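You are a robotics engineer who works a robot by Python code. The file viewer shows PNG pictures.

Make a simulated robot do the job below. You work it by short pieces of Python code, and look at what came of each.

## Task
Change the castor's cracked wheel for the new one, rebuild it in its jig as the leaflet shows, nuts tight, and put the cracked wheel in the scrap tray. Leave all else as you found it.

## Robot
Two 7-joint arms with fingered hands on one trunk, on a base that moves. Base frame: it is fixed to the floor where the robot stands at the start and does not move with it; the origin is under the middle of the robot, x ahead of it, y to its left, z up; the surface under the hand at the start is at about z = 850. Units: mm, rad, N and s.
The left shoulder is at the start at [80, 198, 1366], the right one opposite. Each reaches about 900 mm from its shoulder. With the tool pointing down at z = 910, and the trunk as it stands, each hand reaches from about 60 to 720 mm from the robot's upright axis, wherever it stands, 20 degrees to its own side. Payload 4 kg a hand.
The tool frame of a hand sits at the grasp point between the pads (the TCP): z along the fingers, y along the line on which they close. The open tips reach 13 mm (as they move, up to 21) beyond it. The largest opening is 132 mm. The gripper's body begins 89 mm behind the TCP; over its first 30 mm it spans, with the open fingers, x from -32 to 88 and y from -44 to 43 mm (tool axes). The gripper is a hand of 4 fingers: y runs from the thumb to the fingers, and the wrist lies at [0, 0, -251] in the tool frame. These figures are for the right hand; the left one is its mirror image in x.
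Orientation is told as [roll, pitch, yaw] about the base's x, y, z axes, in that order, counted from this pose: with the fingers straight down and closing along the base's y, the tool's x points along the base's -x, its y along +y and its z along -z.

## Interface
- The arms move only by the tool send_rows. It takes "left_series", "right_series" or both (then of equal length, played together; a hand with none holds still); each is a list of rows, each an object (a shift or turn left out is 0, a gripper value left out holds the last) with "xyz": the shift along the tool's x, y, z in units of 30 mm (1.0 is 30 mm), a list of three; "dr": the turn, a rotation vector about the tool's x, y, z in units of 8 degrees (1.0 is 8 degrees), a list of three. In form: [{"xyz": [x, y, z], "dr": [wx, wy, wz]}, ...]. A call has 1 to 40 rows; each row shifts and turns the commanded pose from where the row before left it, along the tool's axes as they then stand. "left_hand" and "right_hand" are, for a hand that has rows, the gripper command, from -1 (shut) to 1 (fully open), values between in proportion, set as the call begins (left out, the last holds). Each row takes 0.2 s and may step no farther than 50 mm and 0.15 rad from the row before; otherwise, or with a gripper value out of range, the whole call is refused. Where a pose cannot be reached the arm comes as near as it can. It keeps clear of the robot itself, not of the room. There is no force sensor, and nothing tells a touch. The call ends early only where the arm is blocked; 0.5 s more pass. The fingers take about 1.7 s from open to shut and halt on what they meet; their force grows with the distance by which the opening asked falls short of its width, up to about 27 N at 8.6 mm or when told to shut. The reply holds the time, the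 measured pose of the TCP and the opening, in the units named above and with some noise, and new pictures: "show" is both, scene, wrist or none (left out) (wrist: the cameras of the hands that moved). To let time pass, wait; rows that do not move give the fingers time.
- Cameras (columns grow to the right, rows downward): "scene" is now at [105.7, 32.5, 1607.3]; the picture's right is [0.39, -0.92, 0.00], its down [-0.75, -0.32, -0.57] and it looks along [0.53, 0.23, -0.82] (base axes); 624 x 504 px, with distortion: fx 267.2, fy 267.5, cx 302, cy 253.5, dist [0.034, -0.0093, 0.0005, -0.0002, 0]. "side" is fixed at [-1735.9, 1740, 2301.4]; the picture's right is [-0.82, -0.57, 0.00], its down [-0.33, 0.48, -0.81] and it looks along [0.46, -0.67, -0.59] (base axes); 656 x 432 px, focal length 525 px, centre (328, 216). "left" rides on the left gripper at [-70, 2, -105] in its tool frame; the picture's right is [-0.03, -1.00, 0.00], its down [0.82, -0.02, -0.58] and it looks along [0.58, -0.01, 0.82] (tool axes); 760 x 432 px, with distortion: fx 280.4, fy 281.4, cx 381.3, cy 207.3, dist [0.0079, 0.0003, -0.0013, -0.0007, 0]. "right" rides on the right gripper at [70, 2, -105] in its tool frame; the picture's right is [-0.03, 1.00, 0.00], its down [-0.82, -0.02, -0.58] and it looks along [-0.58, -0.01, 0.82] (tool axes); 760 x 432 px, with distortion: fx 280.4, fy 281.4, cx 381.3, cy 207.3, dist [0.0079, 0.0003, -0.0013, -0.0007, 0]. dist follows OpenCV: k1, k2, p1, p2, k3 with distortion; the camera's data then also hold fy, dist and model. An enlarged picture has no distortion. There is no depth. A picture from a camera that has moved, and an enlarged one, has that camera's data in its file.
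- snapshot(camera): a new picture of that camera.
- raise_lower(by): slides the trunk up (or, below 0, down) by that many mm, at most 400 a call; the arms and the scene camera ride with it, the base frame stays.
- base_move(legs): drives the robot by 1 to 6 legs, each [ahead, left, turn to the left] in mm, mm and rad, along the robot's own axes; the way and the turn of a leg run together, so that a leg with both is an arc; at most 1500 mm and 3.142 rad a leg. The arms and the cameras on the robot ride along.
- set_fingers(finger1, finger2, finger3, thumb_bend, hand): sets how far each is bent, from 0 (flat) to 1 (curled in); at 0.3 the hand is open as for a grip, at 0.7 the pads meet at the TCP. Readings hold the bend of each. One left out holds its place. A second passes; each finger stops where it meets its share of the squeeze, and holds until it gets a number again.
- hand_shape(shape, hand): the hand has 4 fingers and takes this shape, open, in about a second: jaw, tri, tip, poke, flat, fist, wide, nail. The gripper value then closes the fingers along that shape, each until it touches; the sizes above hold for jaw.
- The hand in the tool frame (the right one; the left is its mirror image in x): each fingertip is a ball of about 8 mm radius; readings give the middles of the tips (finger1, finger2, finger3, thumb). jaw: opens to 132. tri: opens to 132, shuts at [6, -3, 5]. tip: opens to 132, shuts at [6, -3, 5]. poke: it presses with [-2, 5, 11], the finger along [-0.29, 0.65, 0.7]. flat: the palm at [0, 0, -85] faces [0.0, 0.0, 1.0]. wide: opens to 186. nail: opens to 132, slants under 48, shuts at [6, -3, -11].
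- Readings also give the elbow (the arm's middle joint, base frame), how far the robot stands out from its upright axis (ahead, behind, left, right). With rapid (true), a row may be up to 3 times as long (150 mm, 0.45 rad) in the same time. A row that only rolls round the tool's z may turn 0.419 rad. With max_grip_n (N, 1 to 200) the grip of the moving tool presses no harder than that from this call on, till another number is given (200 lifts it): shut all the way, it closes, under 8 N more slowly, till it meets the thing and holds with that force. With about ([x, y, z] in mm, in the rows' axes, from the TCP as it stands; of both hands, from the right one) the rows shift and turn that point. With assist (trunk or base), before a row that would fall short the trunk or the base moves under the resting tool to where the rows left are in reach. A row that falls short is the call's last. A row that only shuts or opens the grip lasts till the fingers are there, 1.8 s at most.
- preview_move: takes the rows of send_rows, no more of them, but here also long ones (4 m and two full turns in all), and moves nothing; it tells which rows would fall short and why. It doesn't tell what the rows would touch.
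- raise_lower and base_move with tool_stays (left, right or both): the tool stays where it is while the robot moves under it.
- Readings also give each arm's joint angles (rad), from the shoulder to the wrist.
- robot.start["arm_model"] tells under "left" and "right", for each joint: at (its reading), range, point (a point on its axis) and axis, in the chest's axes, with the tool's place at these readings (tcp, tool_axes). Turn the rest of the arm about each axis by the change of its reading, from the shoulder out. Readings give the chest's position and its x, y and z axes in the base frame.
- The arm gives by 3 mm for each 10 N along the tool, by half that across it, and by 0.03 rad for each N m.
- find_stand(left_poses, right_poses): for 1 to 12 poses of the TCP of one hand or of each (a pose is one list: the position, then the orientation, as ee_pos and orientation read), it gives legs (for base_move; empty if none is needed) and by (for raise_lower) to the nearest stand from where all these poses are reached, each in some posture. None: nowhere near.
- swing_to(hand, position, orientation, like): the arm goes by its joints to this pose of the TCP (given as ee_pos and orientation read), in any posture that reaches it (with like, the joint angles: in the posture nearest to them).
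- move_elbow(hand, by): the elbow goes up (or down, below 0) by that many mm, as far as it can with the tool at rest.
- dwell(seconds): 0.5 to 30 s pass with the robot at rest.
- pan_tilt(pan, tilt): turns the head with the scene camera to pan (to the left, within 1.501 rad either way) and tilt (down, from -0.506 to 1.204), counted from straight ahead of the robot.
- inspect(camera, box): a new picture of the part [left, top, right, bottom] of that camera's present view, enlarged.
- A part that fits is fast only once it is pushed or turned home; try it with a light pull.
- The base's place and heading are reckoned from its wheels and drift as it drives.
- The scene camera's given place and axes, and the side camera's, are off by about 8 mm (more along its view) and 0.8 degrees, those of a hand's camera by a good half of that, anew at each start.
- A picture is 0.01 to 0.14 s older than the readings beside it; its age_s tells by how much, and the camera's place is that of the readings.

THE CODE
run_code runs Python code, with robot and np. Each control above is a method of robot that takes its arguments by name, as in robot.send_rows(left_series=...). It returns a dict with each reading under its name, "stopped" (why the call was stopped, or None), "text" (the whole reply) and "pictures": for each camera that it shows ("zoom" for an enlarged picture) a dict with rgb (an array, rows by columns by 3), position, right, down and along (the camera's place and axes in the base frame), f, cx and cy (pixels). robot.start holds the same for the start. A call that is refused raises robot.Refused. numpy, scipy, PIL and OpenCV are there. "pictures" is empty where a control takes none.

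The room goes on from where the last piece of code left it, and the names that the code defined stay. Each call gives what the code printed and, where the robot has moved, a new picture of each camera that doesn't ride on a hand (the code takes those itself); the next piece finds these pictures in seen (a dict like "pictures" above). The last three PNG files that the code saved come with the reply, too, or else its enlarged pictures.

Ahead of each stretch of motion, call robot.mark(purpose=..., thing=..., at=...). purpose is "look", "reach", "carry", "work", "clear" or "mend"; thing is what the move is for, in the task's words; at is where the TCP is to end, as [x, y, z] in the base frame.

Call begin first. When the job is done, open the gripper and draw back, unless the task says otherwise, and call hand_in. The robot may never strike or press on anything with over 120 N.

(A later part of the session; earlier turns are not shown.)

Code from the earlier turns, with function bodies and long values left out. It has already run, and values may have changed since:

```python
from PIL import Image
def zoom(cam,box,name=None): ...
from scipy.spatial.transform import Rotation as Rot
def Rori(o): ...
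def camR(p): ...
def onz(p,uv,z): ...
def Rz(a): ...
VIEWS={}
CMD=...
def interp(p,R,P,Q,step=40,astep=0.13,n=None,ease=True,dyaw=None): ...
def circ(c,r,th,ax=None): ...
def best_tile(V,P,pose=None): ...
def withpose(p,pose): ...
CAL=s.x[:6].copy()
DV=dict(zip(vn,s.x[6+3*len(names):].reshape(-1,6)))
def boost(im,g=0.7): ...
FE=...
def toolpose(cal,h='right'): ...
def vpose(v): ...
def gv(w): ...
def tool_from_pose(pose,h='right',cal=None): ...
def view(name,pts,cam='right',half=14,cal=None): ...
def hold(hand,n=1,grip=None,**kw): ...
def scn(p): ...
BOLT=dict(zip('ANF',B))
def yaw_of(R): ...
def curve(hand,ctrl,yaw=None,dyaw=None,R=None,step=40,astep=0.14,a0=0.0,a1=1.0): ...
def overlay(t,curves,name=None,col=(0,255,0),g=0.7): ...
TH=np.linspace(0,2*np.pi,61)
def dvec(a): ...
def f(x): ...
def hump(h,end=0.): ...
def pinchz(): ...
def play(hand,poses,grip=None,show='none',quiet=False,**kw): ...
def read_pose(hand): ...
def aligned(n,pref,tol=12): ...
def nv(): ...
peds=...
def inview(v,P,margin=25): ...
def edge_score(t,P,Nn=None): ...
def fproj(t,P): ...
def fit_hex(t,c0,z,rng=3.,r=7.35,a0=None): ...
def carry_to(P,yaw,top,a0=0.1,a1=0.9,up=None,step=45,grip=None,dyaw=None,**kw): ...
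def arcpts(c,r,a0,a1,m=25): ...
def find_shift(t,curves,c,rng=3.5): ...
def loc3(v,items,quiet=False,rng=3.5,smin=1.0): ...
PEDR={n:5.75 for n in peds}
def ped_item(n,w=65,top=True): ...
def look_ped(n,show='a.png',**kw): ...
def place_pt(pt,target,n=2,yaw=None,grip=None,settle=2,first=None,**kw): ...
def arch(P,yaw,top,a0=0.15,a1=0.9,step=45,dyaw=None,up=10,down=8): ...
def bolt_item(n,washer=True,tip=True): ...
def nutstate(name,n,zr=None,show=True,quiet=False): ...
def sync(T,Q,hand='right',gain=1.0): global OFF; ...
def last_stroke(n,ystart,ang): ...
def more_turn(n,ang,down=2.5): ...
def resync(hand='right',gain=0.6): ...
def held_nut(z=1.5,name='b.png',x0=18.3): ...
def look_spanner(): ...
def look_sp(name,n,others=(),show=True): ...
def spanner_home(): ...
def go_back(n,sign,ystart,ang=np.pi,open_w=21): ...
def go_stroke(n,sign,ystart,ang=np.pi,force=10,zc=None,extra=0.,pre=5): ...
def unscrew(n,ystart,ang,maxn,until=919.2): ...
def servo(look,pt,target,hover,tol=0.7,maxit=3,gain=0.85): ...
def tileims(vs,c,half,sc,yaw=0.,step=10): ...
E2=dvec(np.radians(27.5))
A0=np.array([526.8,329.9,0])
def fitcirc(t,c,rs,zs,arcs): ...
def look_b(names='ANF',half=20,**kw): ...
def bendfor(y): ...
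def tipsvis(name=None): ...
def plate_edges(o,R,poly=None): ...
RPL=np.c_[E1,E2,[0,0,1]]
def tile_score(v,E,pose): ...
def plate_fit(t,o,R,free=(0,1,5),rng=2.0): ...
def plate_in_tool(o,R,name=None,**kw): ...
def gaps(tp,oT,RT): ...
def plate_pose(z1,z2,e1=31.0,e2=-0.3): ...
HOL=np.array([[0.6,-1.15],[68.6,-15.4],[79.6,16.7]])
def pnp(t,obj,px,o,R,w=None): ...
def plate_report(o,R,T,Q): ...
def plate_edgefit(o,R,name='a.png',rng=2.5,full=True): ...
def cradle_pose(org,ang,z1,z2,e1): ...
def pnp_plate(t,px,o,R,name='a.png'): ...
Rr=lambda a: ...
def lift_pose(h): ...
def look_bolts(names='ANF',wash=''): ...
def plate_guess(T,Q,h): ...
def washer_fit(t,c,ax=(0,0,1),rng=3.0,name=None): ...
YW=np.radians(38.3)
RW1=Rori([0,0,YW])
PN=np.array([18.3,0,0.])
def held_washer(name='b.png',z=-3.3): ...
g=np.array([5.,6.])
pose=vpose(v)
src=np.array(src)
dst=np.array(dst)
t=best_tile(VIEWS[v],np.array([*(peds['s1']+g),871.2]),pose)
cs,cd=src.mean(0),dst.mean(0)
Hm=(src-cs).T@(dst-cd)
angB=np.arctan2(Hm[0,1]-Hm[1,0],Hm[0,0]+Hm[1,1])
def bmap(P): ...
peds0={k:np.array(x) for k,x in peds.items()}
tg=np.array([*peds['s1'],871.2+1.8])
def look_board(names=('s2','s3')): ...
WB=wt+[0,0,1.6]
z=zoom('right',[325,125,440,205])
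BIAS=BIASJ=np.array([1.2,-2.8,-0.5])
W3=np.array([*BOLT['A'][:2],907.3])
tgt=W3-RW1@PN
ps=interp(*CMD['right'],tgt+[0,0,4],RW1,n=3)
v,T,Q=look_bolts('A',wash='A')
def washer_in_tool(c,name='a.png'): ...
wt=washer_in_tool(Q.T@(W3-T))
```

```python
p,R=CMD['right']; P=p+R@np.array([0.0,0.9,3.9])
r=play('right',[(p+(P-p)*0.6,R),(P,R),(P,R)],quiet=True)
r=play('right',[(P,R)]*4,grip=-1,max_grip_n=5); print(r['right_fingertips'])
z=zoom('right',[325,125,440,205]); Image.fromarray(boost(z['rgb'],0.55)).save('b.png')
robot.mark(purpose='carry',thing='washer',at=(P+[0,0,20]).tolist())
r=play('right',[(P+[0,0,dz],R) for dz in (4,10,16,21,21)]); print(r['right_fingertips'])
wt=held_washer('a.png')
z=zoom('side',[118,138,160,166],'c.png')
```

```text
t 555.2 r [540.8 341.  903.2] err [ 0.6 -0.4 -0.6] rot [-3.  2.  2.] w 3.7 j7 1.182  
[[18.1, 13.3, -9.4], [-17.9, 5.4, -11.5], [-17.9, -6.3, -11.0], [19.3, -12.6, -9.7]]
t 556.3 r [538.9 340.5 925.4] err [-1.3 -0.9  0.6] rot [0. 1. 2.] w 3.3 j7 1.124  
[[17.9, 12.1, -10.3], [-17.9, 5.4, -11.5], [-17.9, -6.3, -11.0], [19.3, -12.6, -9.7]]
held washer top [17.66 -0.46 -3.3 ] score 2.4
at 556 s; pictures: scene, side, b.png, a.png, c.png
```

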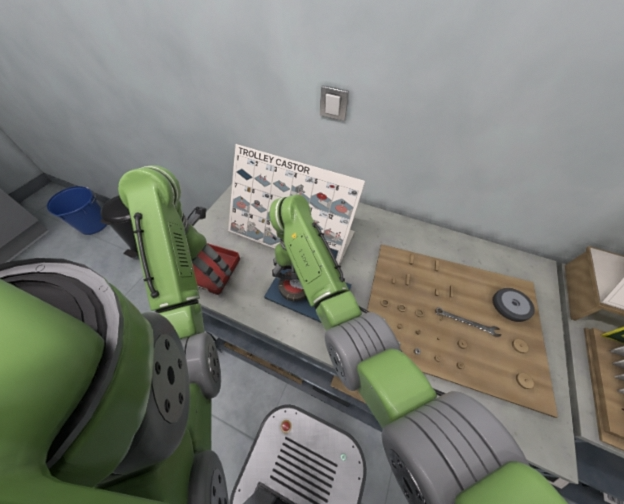

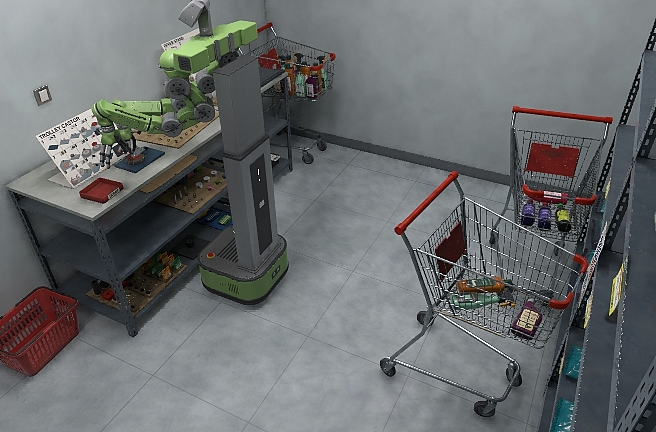

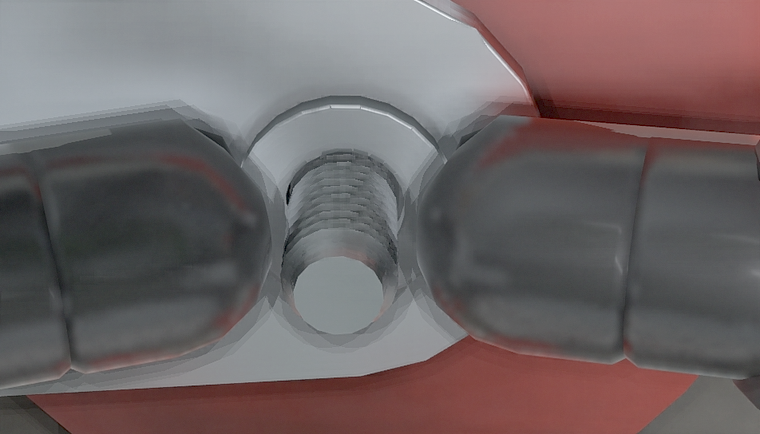

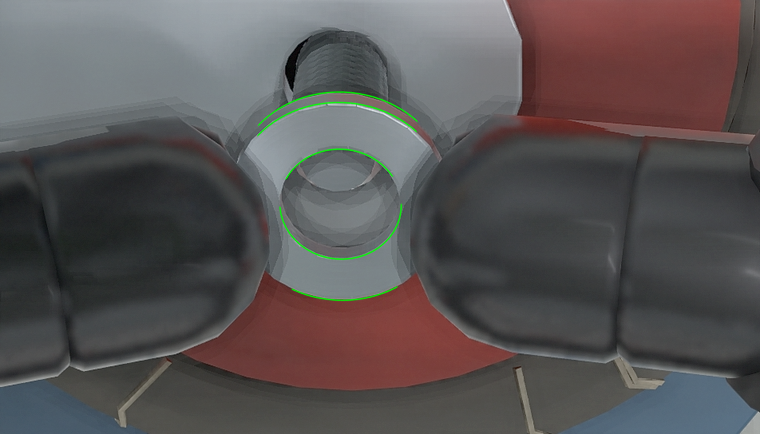

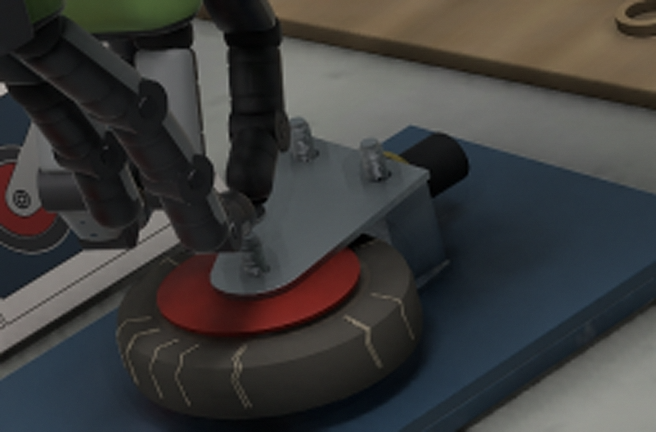

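```python
WB=wt+[0,0,1.6]; BIAS=BIASB=np.array([1.5,-2.0,-0.5]); resync(gain=0.5)
tg=np.array([*peds['s2'],871.2+2.5]); P=tg+[0,0,2]-RW1@WB
robot.mark(purpose='carry',thing='washer',at=(P-[0,0,8.8]).tolist())
ps=arch(P,YW,945,step=45,up=6,down=7)
r=play('right',ps+[ps[-1]]*2)
T,Q=look_board(('s3','m1')); wt=held_washer(); WB=wt+[0,0,1.6]; e=T+Q@WB-tg; print(e)
if np.linalg.norm(e[:2])>1.2:
    sync(T,Q,gain=0.85); place_pt(WB,tg,n=1,settle=2)
    T,Q=look_board(('s3','m1')); wt=held_washer(); WB=wt+[0,0,1.6]; e=T+Q@WB-tg; print(e)
t=withpose(zoom('right',[325,125,440,205]),toolpose(CAL)); im=overlay(t,[circ(Q.T@(np.array([*peds['s2'],871.2])-T),2.4,TH)],'a.png')
```

```text
t 559.8 r [597.6  25.3 873.4] err [-1.9  0.3 -0.6] rot [-1.  0.  2.] w 0.0 j7 0.351  
w179 TCP [598.32  24.2  874.7 ] off [-1.16 -0.8   0.7 ] bias [ 1.82 -2.55 -0.29] res [('s3', 1.3, [-0.1, 0.0])]
held washer top [15.48  1.58 -3.3 ] score 1.0
[-0.72  2.16  2.68]
t 560.5 r [599.5  22.7 870.4] err [ 0.4  0.7 -1.6] rot [0. 1. 2.] w 0.0 j7 0.356  
w180 TCP [599.27  22.23 871.06] off [ 0.23  0.19 -0.94] bias [ 1.61 -2.46 -0.38] res [('s3', 1.2, [-0.1, -0.0])]
held washer top [15.46  1.35 -3.3 ] score 1.1
[ 0.39  0.03 -0.92]
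at 561 s; pictures: scene, side, b.png, a.png
```

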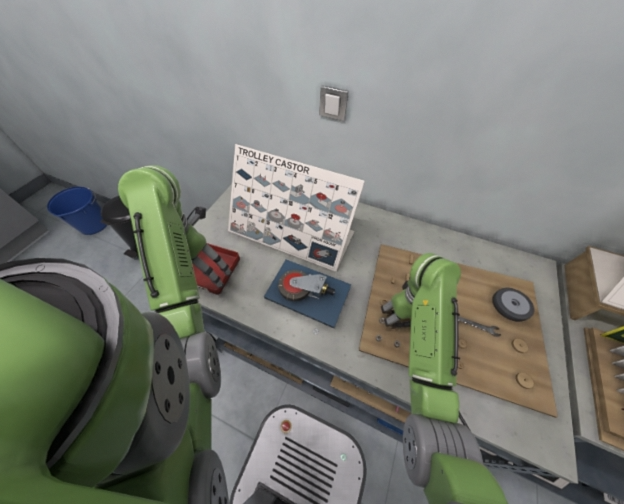

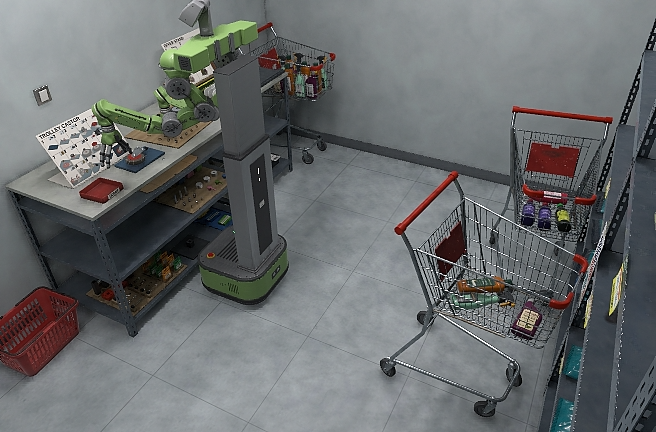

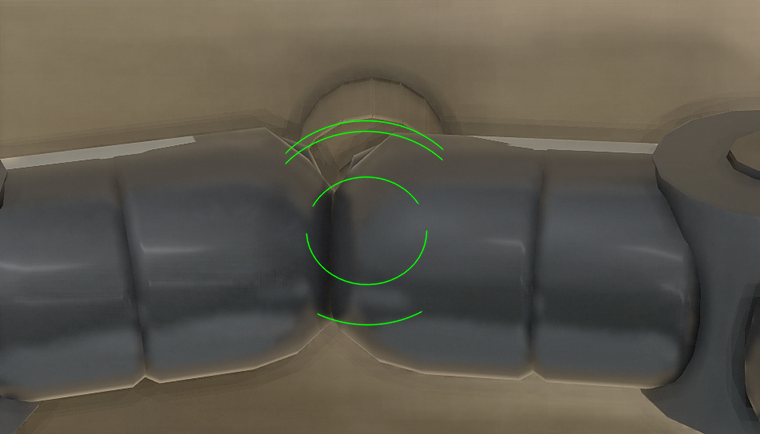

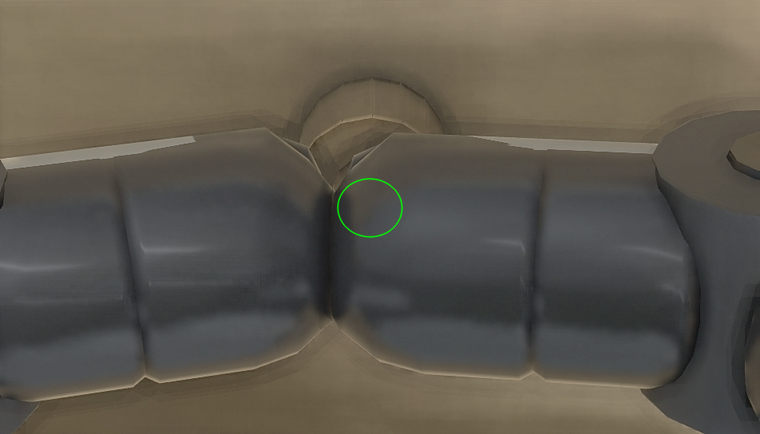

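```python
z1=zoom('scene',[255,245,359,329],'a.png'); z2=zoom('scene',[330,260,434,370],'b.png'); z3=zoom('side',[110,110,220,182],'c.png')
```

```text
at 561 s; pictures: a.png, b.png, c.png
```

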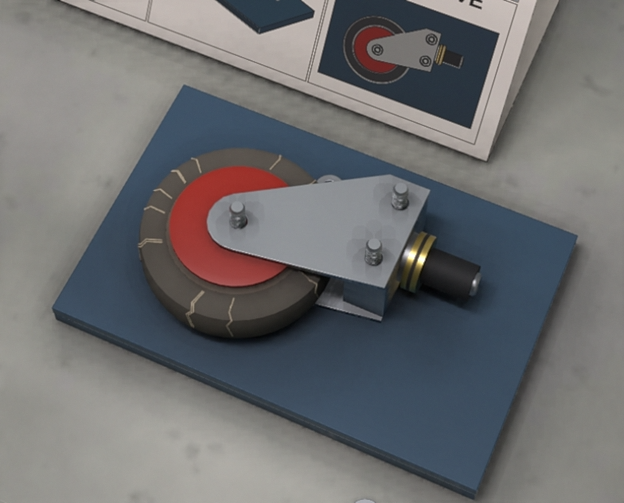

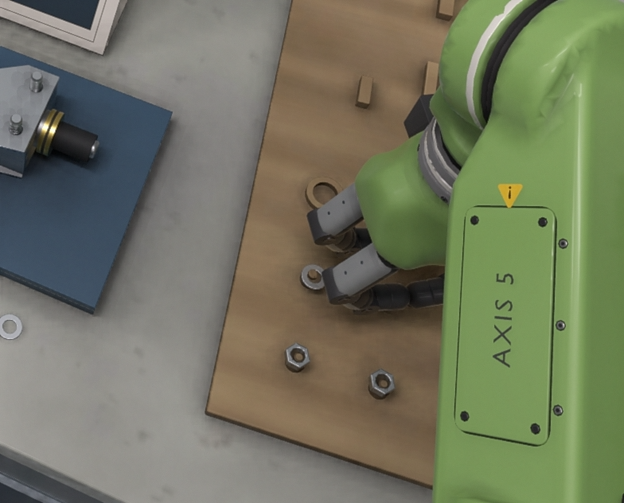

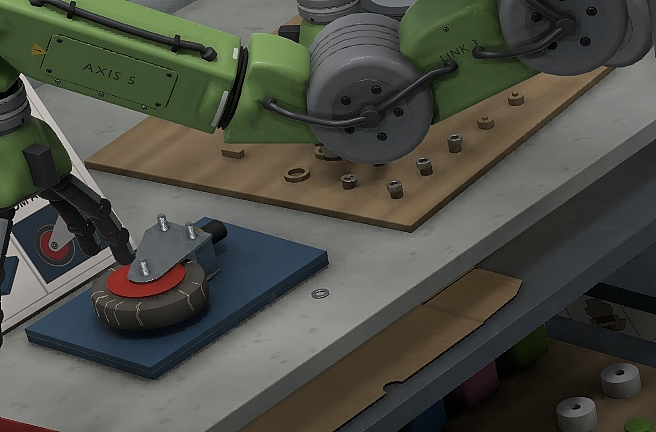

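```python
sc=scn(zoom('scene',[318,318,348,342])); g_=onz(scn(z2),(10,327),851.6); W3,s=washer_fit(sc,g_,rng=4,name='c.png'); print('W3',W3,s)
BIAS=BIASJ; resync(gain=0.6); p,R=CMD['right']
robot.mark(purpose='reach',thing='top plate',at=[550.,285.,907.])
r=play('right',[(p+[0,0,8],R),(p+[0,2,22],R),(p+[-2,8,40],R),(p+[-4,16,54],R)],grip=gv(35),max_grip_n=10); print(r['right_fingertips'],r['right_grip_width'])
NL={}; NL[35]=(zoom('right',[280,120,490,260]),r['right_fingertips'])
def nail_pose(z1,z2,e1,org=None,ang=np.radians(-62.5)):
    org=A0 if org is None else org
    th=np.arcsin((z1-z2)/36.6); R=Rori([0,0,ang+np.pi])@Rot.from_rotvec([0,-th,0]).as_matrix()
    c=np.array([org[0],org[1],0.])+e1*dvec(ang)+[0,0,z1]; return c-R@np.array([-18.3,0,0]),R
P,R=nail_pose(905.0,907.9,32.3,A0-0.4*E2); p=CMD['right'][0]
ps=curve('right',[p+[-5,40,25],P+[0,-50,50],P+[0,0,26]],R=R,dyaw=np.radians(117.5-38.3),step=42,a0=0,a1=0.9)
r=play('right',ps+[ps[-1]]*2,grip=gv(48)); print(r['right_fingertips'],r['right_grip_width'])
NL[48]=(zoom('right',[280,120,490,260]),r['right_fingertips'])
v,T,Q=look_bolts(); print(T-P)
Image.fromarray(np.vstack([boost(NL[k][0]['rgb'],0.55) for k in (35,48)])).resize((1330,1519),Image.BICUBIC).save('a.png')
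```

```text
W3 [449.5  207.57 851.6 ] 2.725262481931456
t 561.9 r [594.4  38.9 925.6] err [-0.9  0.5  0.6] rot [-2. -1.  1.] w 32.8 j7 0.147  
[[18.3, 26.5, -10.0], [-17.9, 25.5, -9.5], [-18.1, -25.2, -10.1], [18.2, -25.9, -11.2]] 32.8
t 565.7 r [550.8 284.4 932.9] err [ 1.  -0.5  0.5] rot [-1.  3.  2.] w 48.8 j7 -0.44  
[[17.9, 31.3, -11.2], [-17.7, 32.2, -10.6], [-17.9, -31.8, -9.9], [17.3, -31.4, -10.7]] 48.8
w181 TCP [550.13 284.7  932.52] off [ 0.34 -0.18  0.07] bias [-0.11 -2.92  0.37] res [('bA', 2.8, [-1.4, 0.6]), ('bN', 2.0, [1.6, -1.8]), ('bF', 2.0, [0.2, 1.0])]
[ 0.34 -0.18 26.07]
at 566 s; pictures: scene, side, c.png, a.png
```

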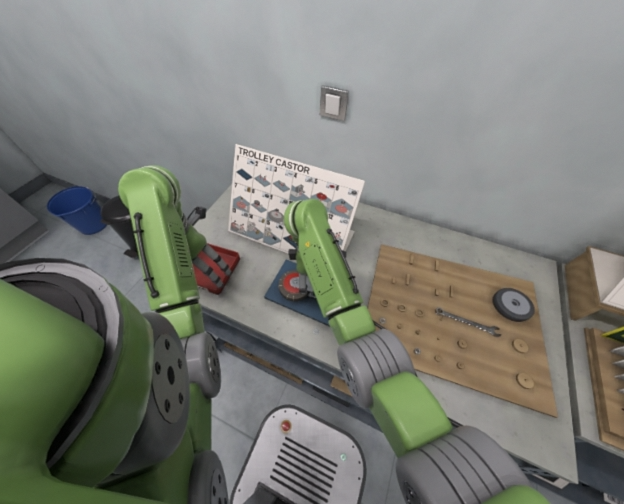

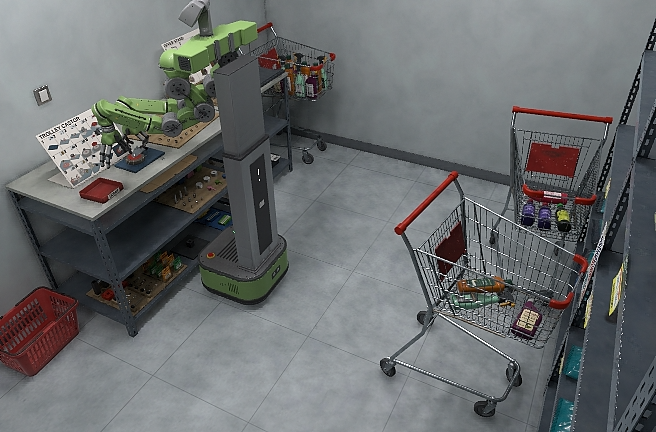

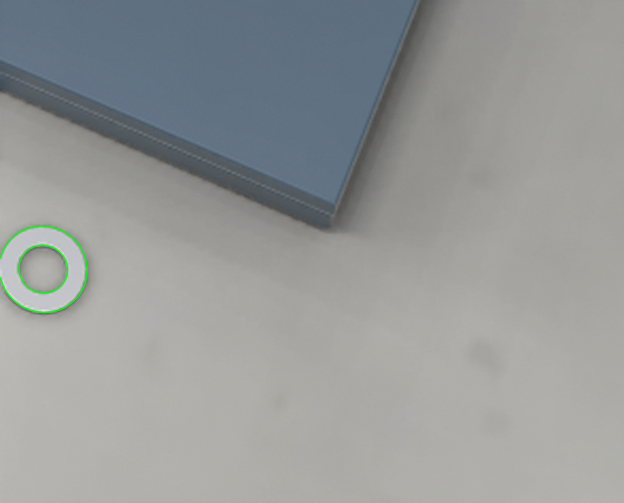

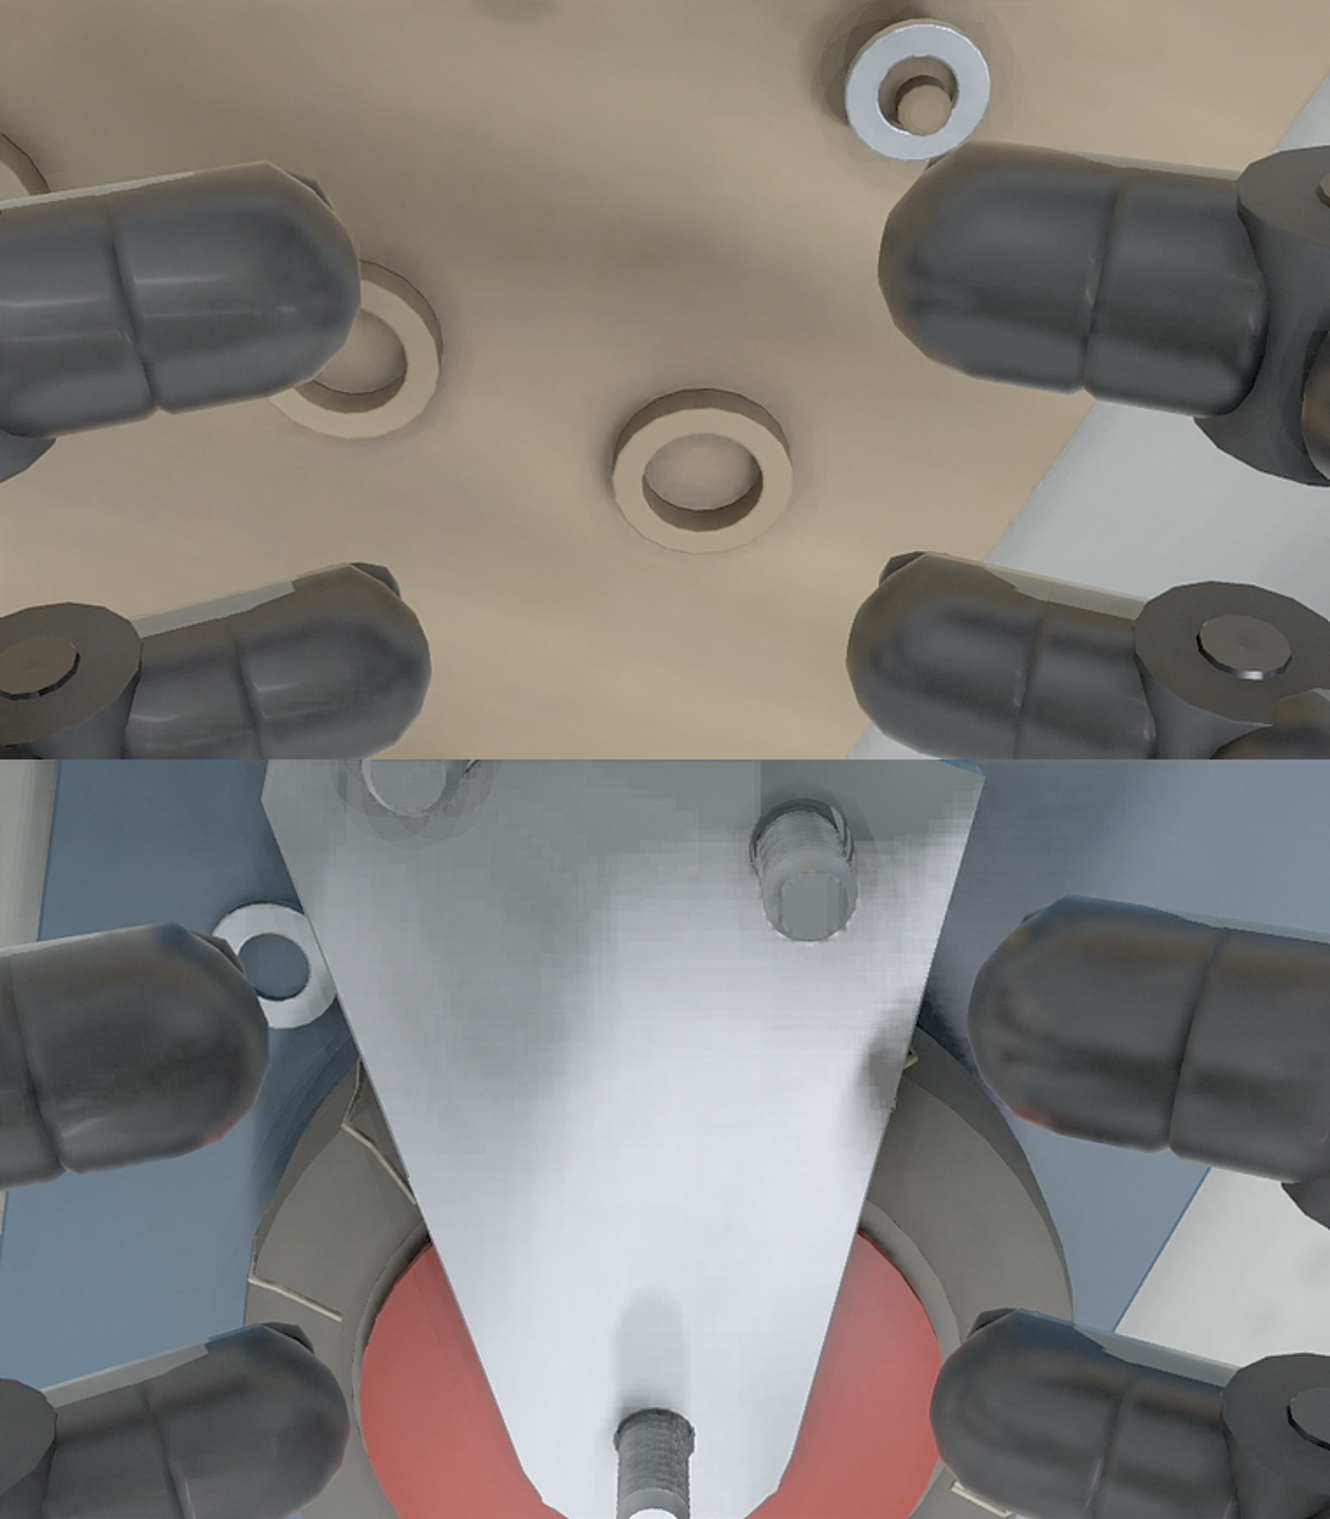

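```python
sync(T,Q,gain=0.8); ZNAIL=-2.1
def nailsat(z1,z2,e1,org=None,ang=np.radians(-62.5)): return nail_pose(z1+ZNAIL,z2+ZNAIL,e1,org,ang)
P,R=nailsat(900.7,900.4,9.5,A0-0.9*E2)
robot.mark(purpose='reach',thing='top plate',at=P.tolist())
ps=curve('right',[P+[0,0,20],P+[0,0,7]],R=R,step=12)
r=play('right',ps+[ps[-1]]*3,grip=gv(49)); print(r['right_fingertips'],r['right_grip_width'])
v,T,Q=look_bolts(); print(T-P,Rot.from_matrix(Q@R.T).as_rotvec())
ZB2=[235,20,525,290]
def plate_in_tool(o,R,name=None,box=ZB2,**kw):
    t=withpose(zoom('right',box),toolpose(CAL)); o2,R2,s=plate_fit(t,o,R,**kw)
    if name: overlay(t,list(plate_edges(o2,R2)),name)
    return o2,R2,s
oT,RT,s=plate_in_tool(Q.T@(A0+[0,0,905.7]-T),Q.T@RPL,'a.png'); tp=tipsvis('b.png')
print(s); print(gaps(tp,oT,RT)+[0,0,0,4.4]); print(tp)
```

```text
t 567.4 r [538.3 305.3 905.5] err [-0.6  0.5  0.1] rot [-5. -1. -8.] w 49.1 j7 -0.304  
[[17.6, 32.6, -10.1], [-17.7, 32.2, -10.6], [-17.9, -31.8, -9.9], [17.3, -32.6, -9.4]] 49.1
w182 TCP [539.   304.65 906.22] off [ 0.16 -0.17  0.77] bias [ 1.68 -2.48 -0.14] res [('bA', 2.8, [-1.7, 0.5]), ('bN', 1.9, [0.7, -2.9]), ('bF', 2.3, [0.3, 1.3])]
[ 0.16 -0.17  7.77] [-0.   -0.   -0.01]
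2.584129726765127
[[ 45.96 -31.72  10.85   1.64]
 [  9.32 -33.98  10.49  10.64]
 [ 10.2   31.52  10.45  10.27]
 [ 46.79  30.47   9.06   1.02]]
[[ 18.3   30.25 -10.35]
 [-18.3   33.    -9.85]
 [-18.3  -32.5   -9.9 ]
 [ 18.3  -31.95  -8.65]]
at 567 s; pictures: scene, side, a.png, b.png
```

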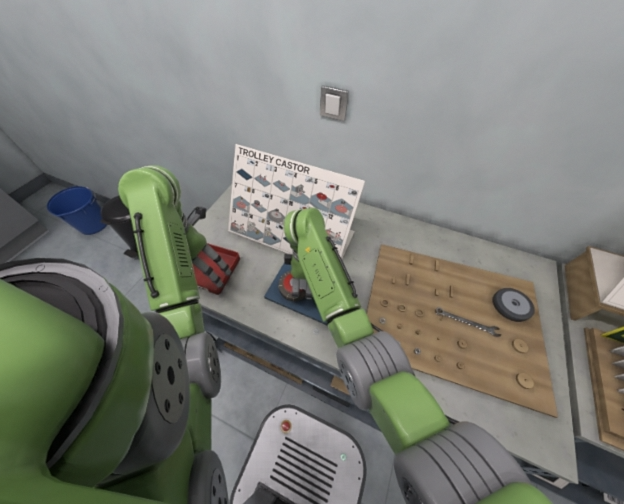

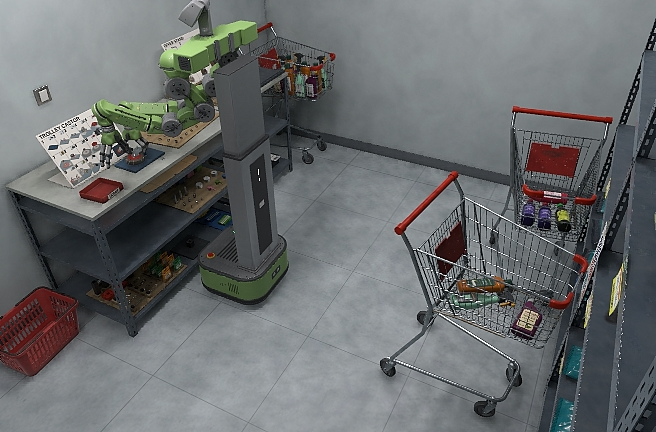

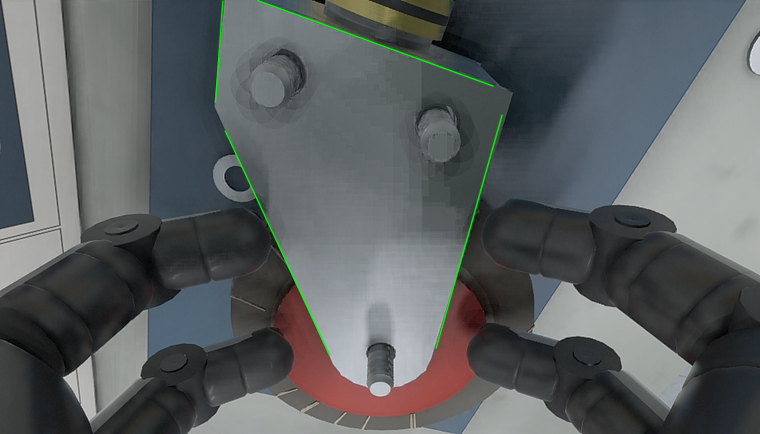

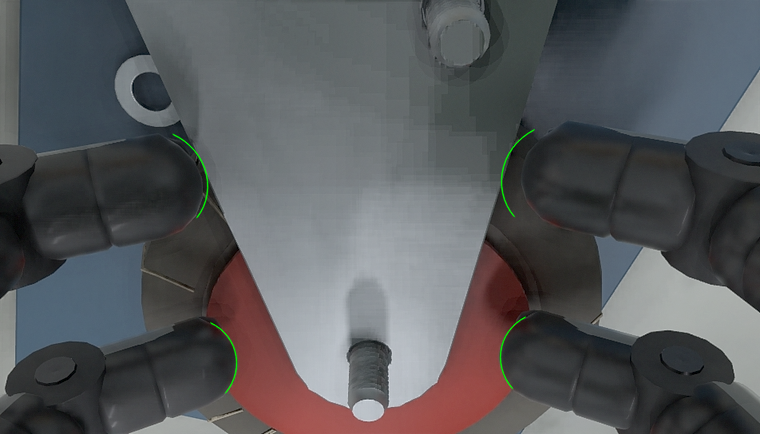

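```python
sync(T,Q,gain=0.85); P=P+0.9*E2
ps=interp(*CMD['right'],P,R,n=3)
r=play('right',ps+[ps[-1]]*1); print(r['right_fingertips'])
r=hold('right',5,grip=-1,max_grip_n=14); print(r['right_fingertips'])
zA=zoom('right',ZB2); Image.fromarray(boost(zA['rgb'],0.6)).save('a.png'); zB=zoom('right',[290,130,480,270]); Image.fromarray(boost(zB['rgb'],0.55)).save('b.png')
z=zoom('side',[118,138,160,166],'c.png')
```

```text
t 568.3 r [538.6 306.7 899.3] err [-1.1  1.5  0.9] rot [ 7. -2.  4.] w 49.0 j7 -0.295  
[[17.6, 32.6, -10.1], [-17.8, 31.9, -11.6], [-18.0, -32.2, -10.5], [17.3, -32.6, -9.4]]
t 569.8 r [539.5 307.2 900. ] err [-0.2  2.   1.6] rot [6. 1. 0.] w 42.1 j7 -0.291  
[[17.5, 30.1, -11.1], [-18.1, 22.0, -11.8], [-17.9, -23.0, -10.0], [17.5, -30.6, -10.4]]
at 570 s; pictures: scene, side, a.png, b.png, c.png
```

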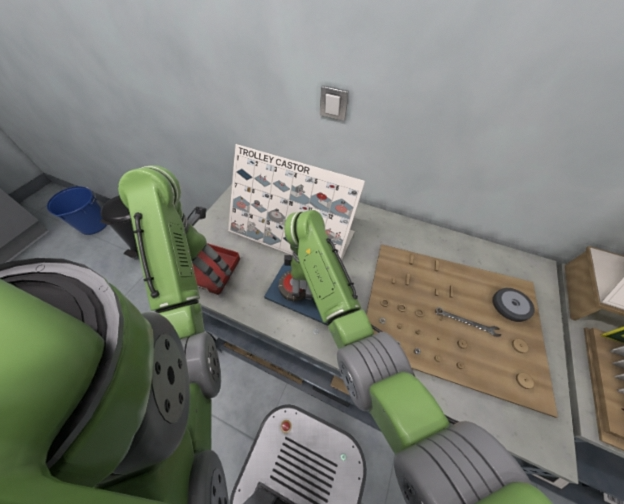

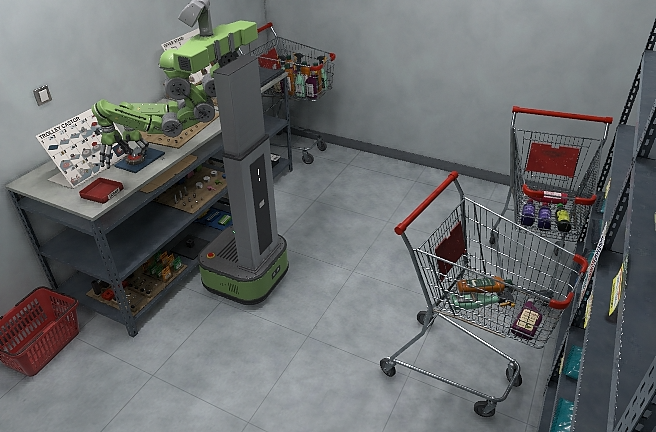

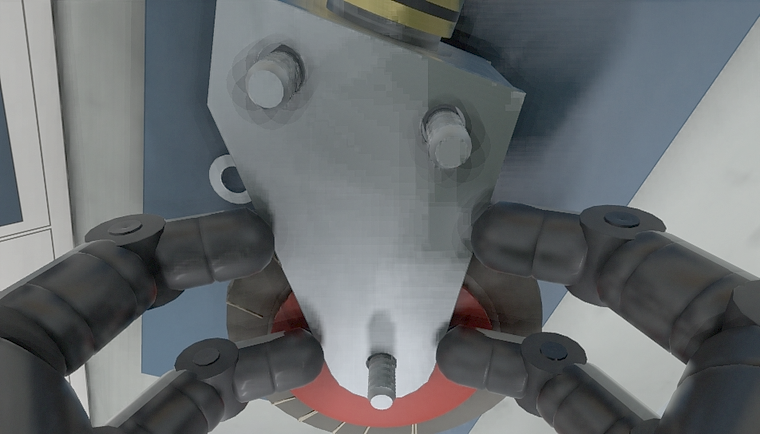

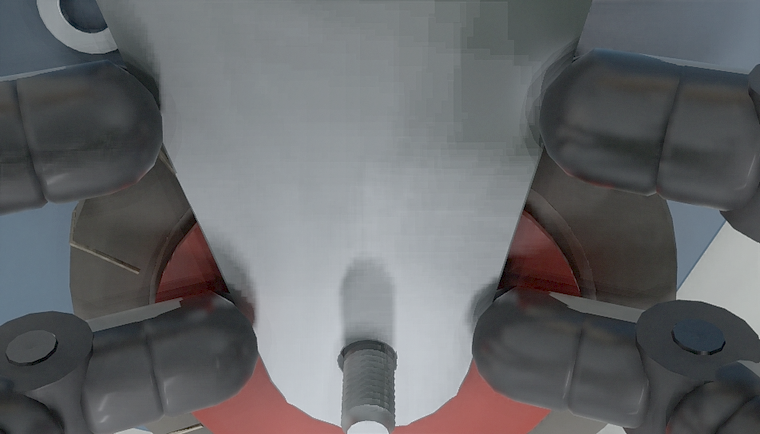

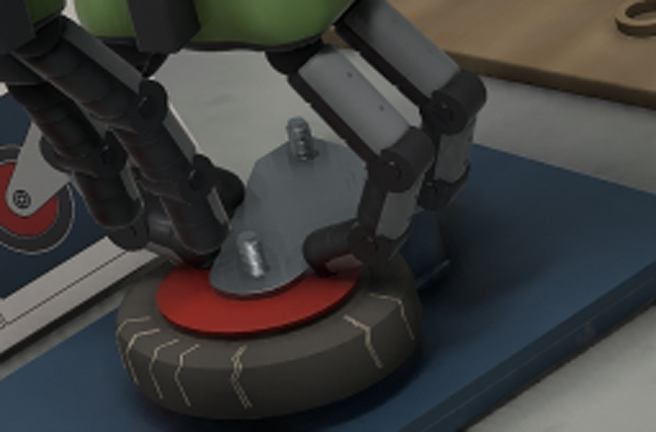

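```python
robot.mark(purpose='carry',thing='top plate',at=(P+[0,0,24]).tolist())
p,R=CMD['right']
r=play('right',[(p+[0,0,dz],R) for dz in (2.5,6,9.5,9.5)]); print(r['right_fingertips'])
zA=zoom('right',ZB2); Image.fromarray(boost(zA['rgb'],0.6)).save('a.png'); zB=zoom('right',[290,130,480,270]); Image.fromarray(boost(zB['rgb'],0.55)).save('b.png')
z=zoom('side',[118,138,160,166],'c.png')
```

```text
t 571.1 r [540.8 307.1 907.2] err [ 1.1  1.9 -0.7] rot [5. 3. 0.] w 42.1 j7 -0.312  
[[17.5, 30.1, -11.1], [-18.1, 22.0, -11.8], [-18.2, -22.5, -10.4], [17.5, -30.6, -10.4]]
at 571 s; pictures: scene, side, a.png, b.png, c.png
```

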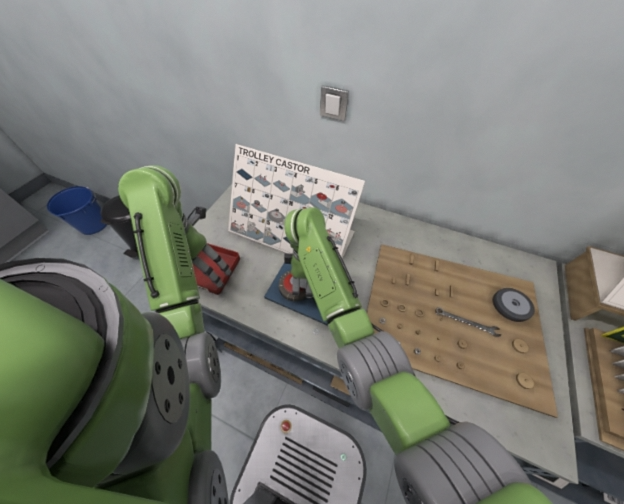

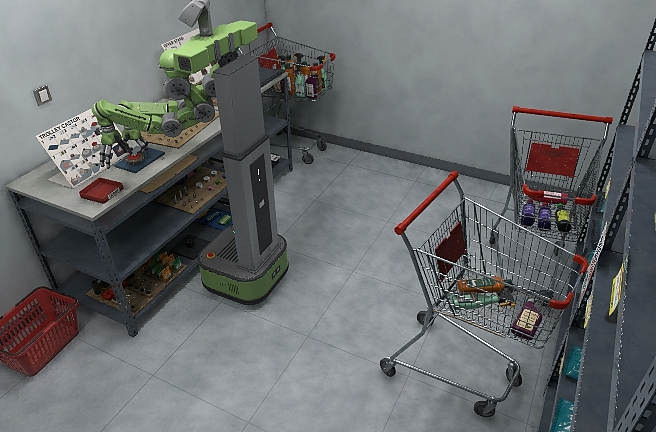

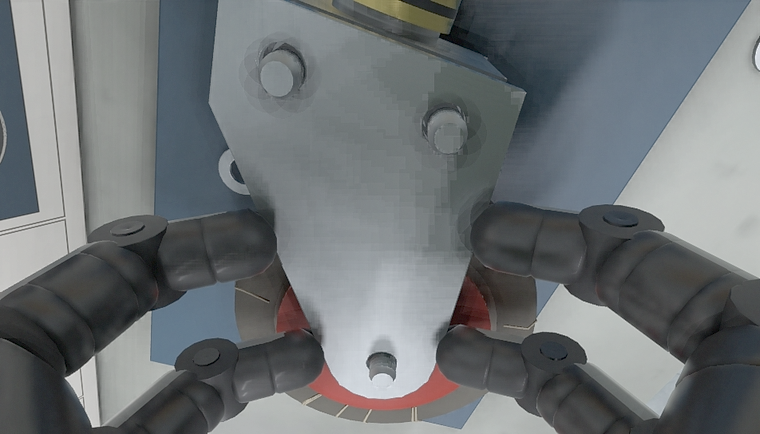

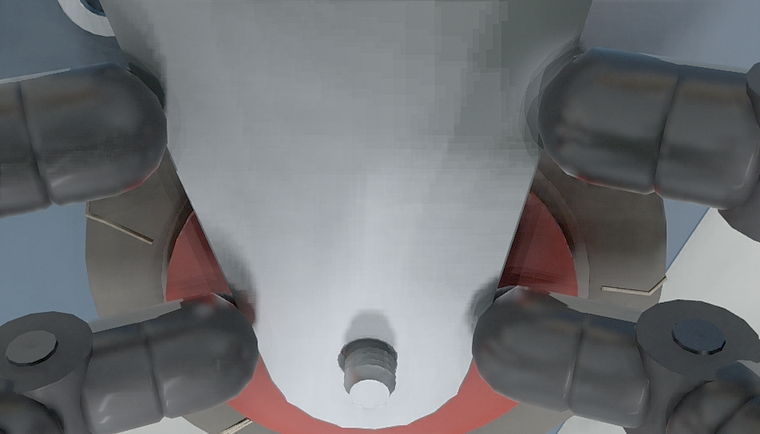

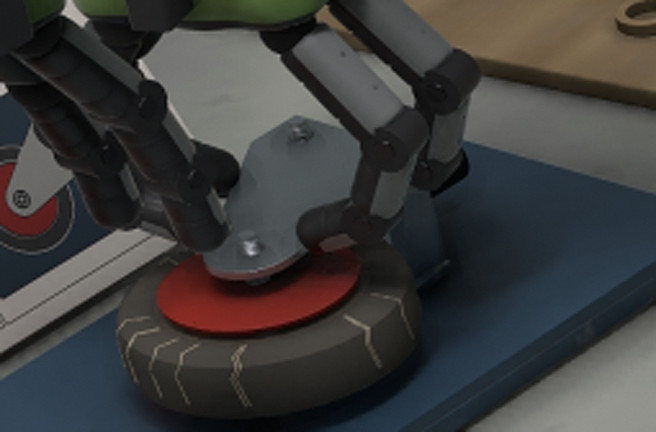

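```python
p,R=CMD['right']
r=play('right',[(p+[0,0,dz],R) for dz in (4,9,15,19,19)]); print(r['right_fingertips'])
def plate_edgefit(o,R,name='a.png',rng=1.5,box=ZB2,free=(0,1,2,3,4,5)):
    from scipy.optimize import minimize
    t=withpose(zoom('right',box),toolpose(CAL)); th=np.linspace(0,2*np.pi,16,endpoint=False); n=len(free)
    def E(o,R): return np.concatenate([plate_edges(o,R),np.stack([o+circ([*h,0],4.5,th)@R.T for h in HOL])])
    def mk(y):
        x=np.zeros(6); x[list(free)]=y; c=np.array([45.,0,0]); R2=R@Rot.from_rotvec(x[3:]/40).as_matrix(); return o+R@c+R@x[:3]-R2@c,R2
    f=lambda x:-edge_score(t,E(*mk(x))).mean()
    rs=np.random.RandomState(0); X=rs.uniform(-rng,rng,(2000,n)); X[0]=0; sc=np.array([f(x) for x in X]); best=None
    for k in np.argsort(sc)[:8]:
        m=minimize(f,X[k],method='Nelder-Mead',options=dict(initial_simplex=X[k]+np.vstack([np.zeros(n),0.4*np.eye(n)]),xatol=.03,fatol=1e-3,maxfev=500))
        if best is None or m.fun<best.fun: best=m
    o2,R2=mk(best.x)
    if name: overlay(t,list(E(o2,R2)),name)
    print('score %.2f'%-best.fun); return o2,R2
oH,RH=plate_edgefit(np.array([-27.8,0.3,-5.3]),np.diag([1,-1,-1.])); print(oH,RH)
zB2=zoom('right',[290,130,480,270]); Image.fromarray(boost(zB2['rgb'],0.55)).save('b.png')
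z=zoom('side',[118,135,160,166],'c.png')
```

```text
t 572.5 r [538.8 306.  926.4] err [-0.9  0.8 -0.5] rot [6. 1. 0.] w 42.1 j7 -0.361  
[[17.5, 30.1, -11.1], [-18.1, 22.0, -11.8], [-18.2, -22.5, -10.4], [17.5, -30.6, -10.4]]
score 2.30
[-26.    -1.15  -4.79] [[ 1.    0.02 -0.03]
 [ 0.02 -1.    0.02]
 [-0.03 -0.02 -1.  ]]
at 573 s; pictures: scene, side, a.png, b.png, c.png
```

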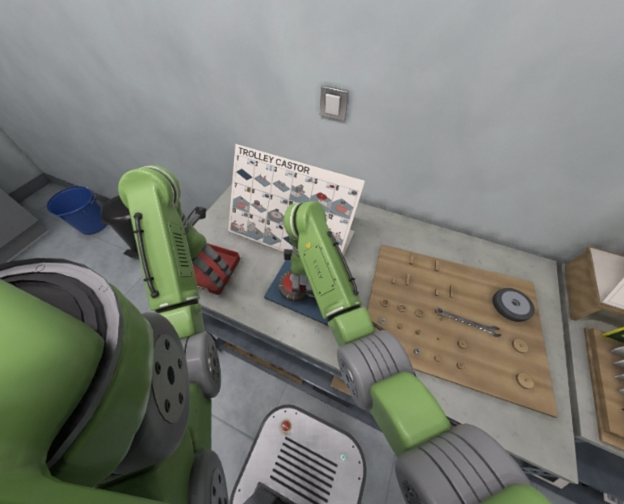

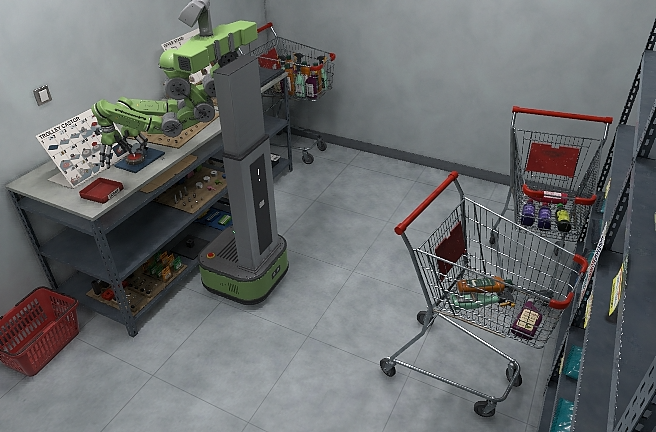

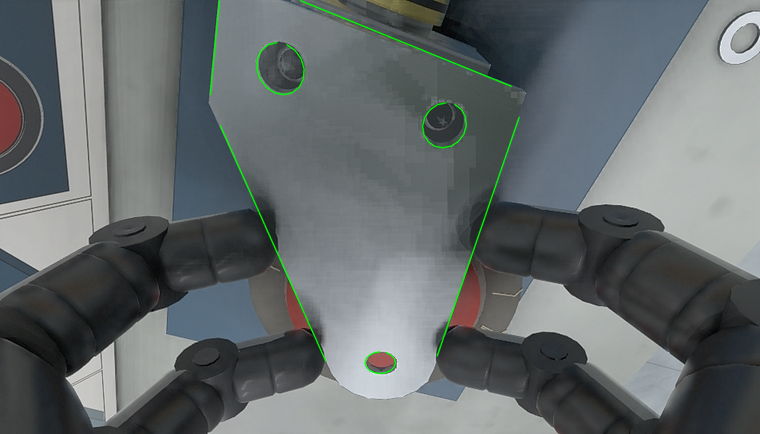

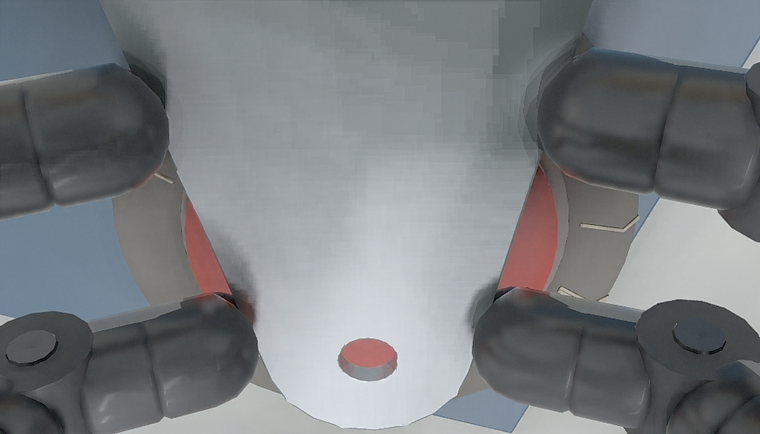

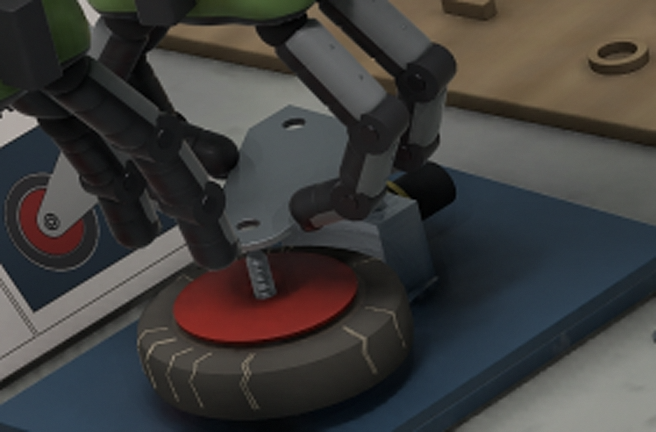

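```python
def bpt(f,r_,z,c=(726,62)): return bmap(np.array([*c,z],float)+f*dvec(np.radians(15))+r_*dvec(np.radians(-75)))
def bar(f,r_,L,z=868.): return np.array([bpt(f+a*L/2,r_+b*4,z) for a,b in ((-1,-1),(1,-1),(1,1),(-1,1),(-1,-1))])
BARS=[bar(-9.4,-19.4,21.6),bar(7.4,22.2,39.6)]
sc=scn(zoom('scene',[375,245,445,302])); overlay(sc,BARS,'c.png')
APK=bpt(-14.3,-30.0,871.0); angK=np.radians(-55.7)+angB; RK=np.c_[dvec(angK),dvec(angK+np.pi/2),[0,0,1]]; print(APK)
oH[2]=-5.5; RH0=np.array([[1,0.015,0],[0.015,-1,0],[0,0,-1.]]); RH0=Rot.from_matrix(RH0).as_matrix()
QK=RK@RH0.T; PK=APK-QK@oH; print(PK,np.degrees(yaw_of(QK)))
BIAS=BIASB; resync(gain=0.5); p=CMD['right'][0]
robot.mark(purpose='carry',thing='top plate',at=PK.tolist())
ps=curve('right',[p+[4,-45,22],[585,130,945],PK+[-8,4,60],PK+[0,0,12]],R=QK,step=36,a0=0.1,a1=0.9)
r=play('right',ps+[ps[-1]]*2); print(r['right_fingertips'])
v=nv(); view(v,[bpt(-9.4,112,868),bpt(7.4,152,868)],half=30); DV[v]=np.r_[camR(VIEWS[v]['full']).T@BIAS,0,0,0]; T,Q=tool_from_pose(vpose(v)); print(T-PK)
overlay(withpose(VIEWS[v]['full'],vpose(v)),BARS+[circ(bmap([627,70.5,864.5]),12,TH),circ(bmap([639.8,22.5,864.5]),12,TH),circ(bmap([652.5,-25.6,864.5]),12,TH)],'a.png')
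zB3=zoom('right',[290,130,480,270]); Image.fromarray(boost(zB3['rgb'],0.55)).save('b.png')
```

```text
[709.67  92.25 871.  ]
[723.42  70.15 865.5 ] 124.4086605870869
t 575.5 r [725.2  73.1 875.9] err [ 1.8  3.  -1.6] rot [-1. -3. -2.] w 42.1 j7 -0.871  
[[17.5, 30.1, -11.1], [-18.1, 22.0, -11.8], [-18.2, -22.5, -10.4], [18.1, -30.6, -10.3]]
[ 1.54  3.41 11.19]
at 575 s; pictures: scene, side, c.png, a.png, b.png
```

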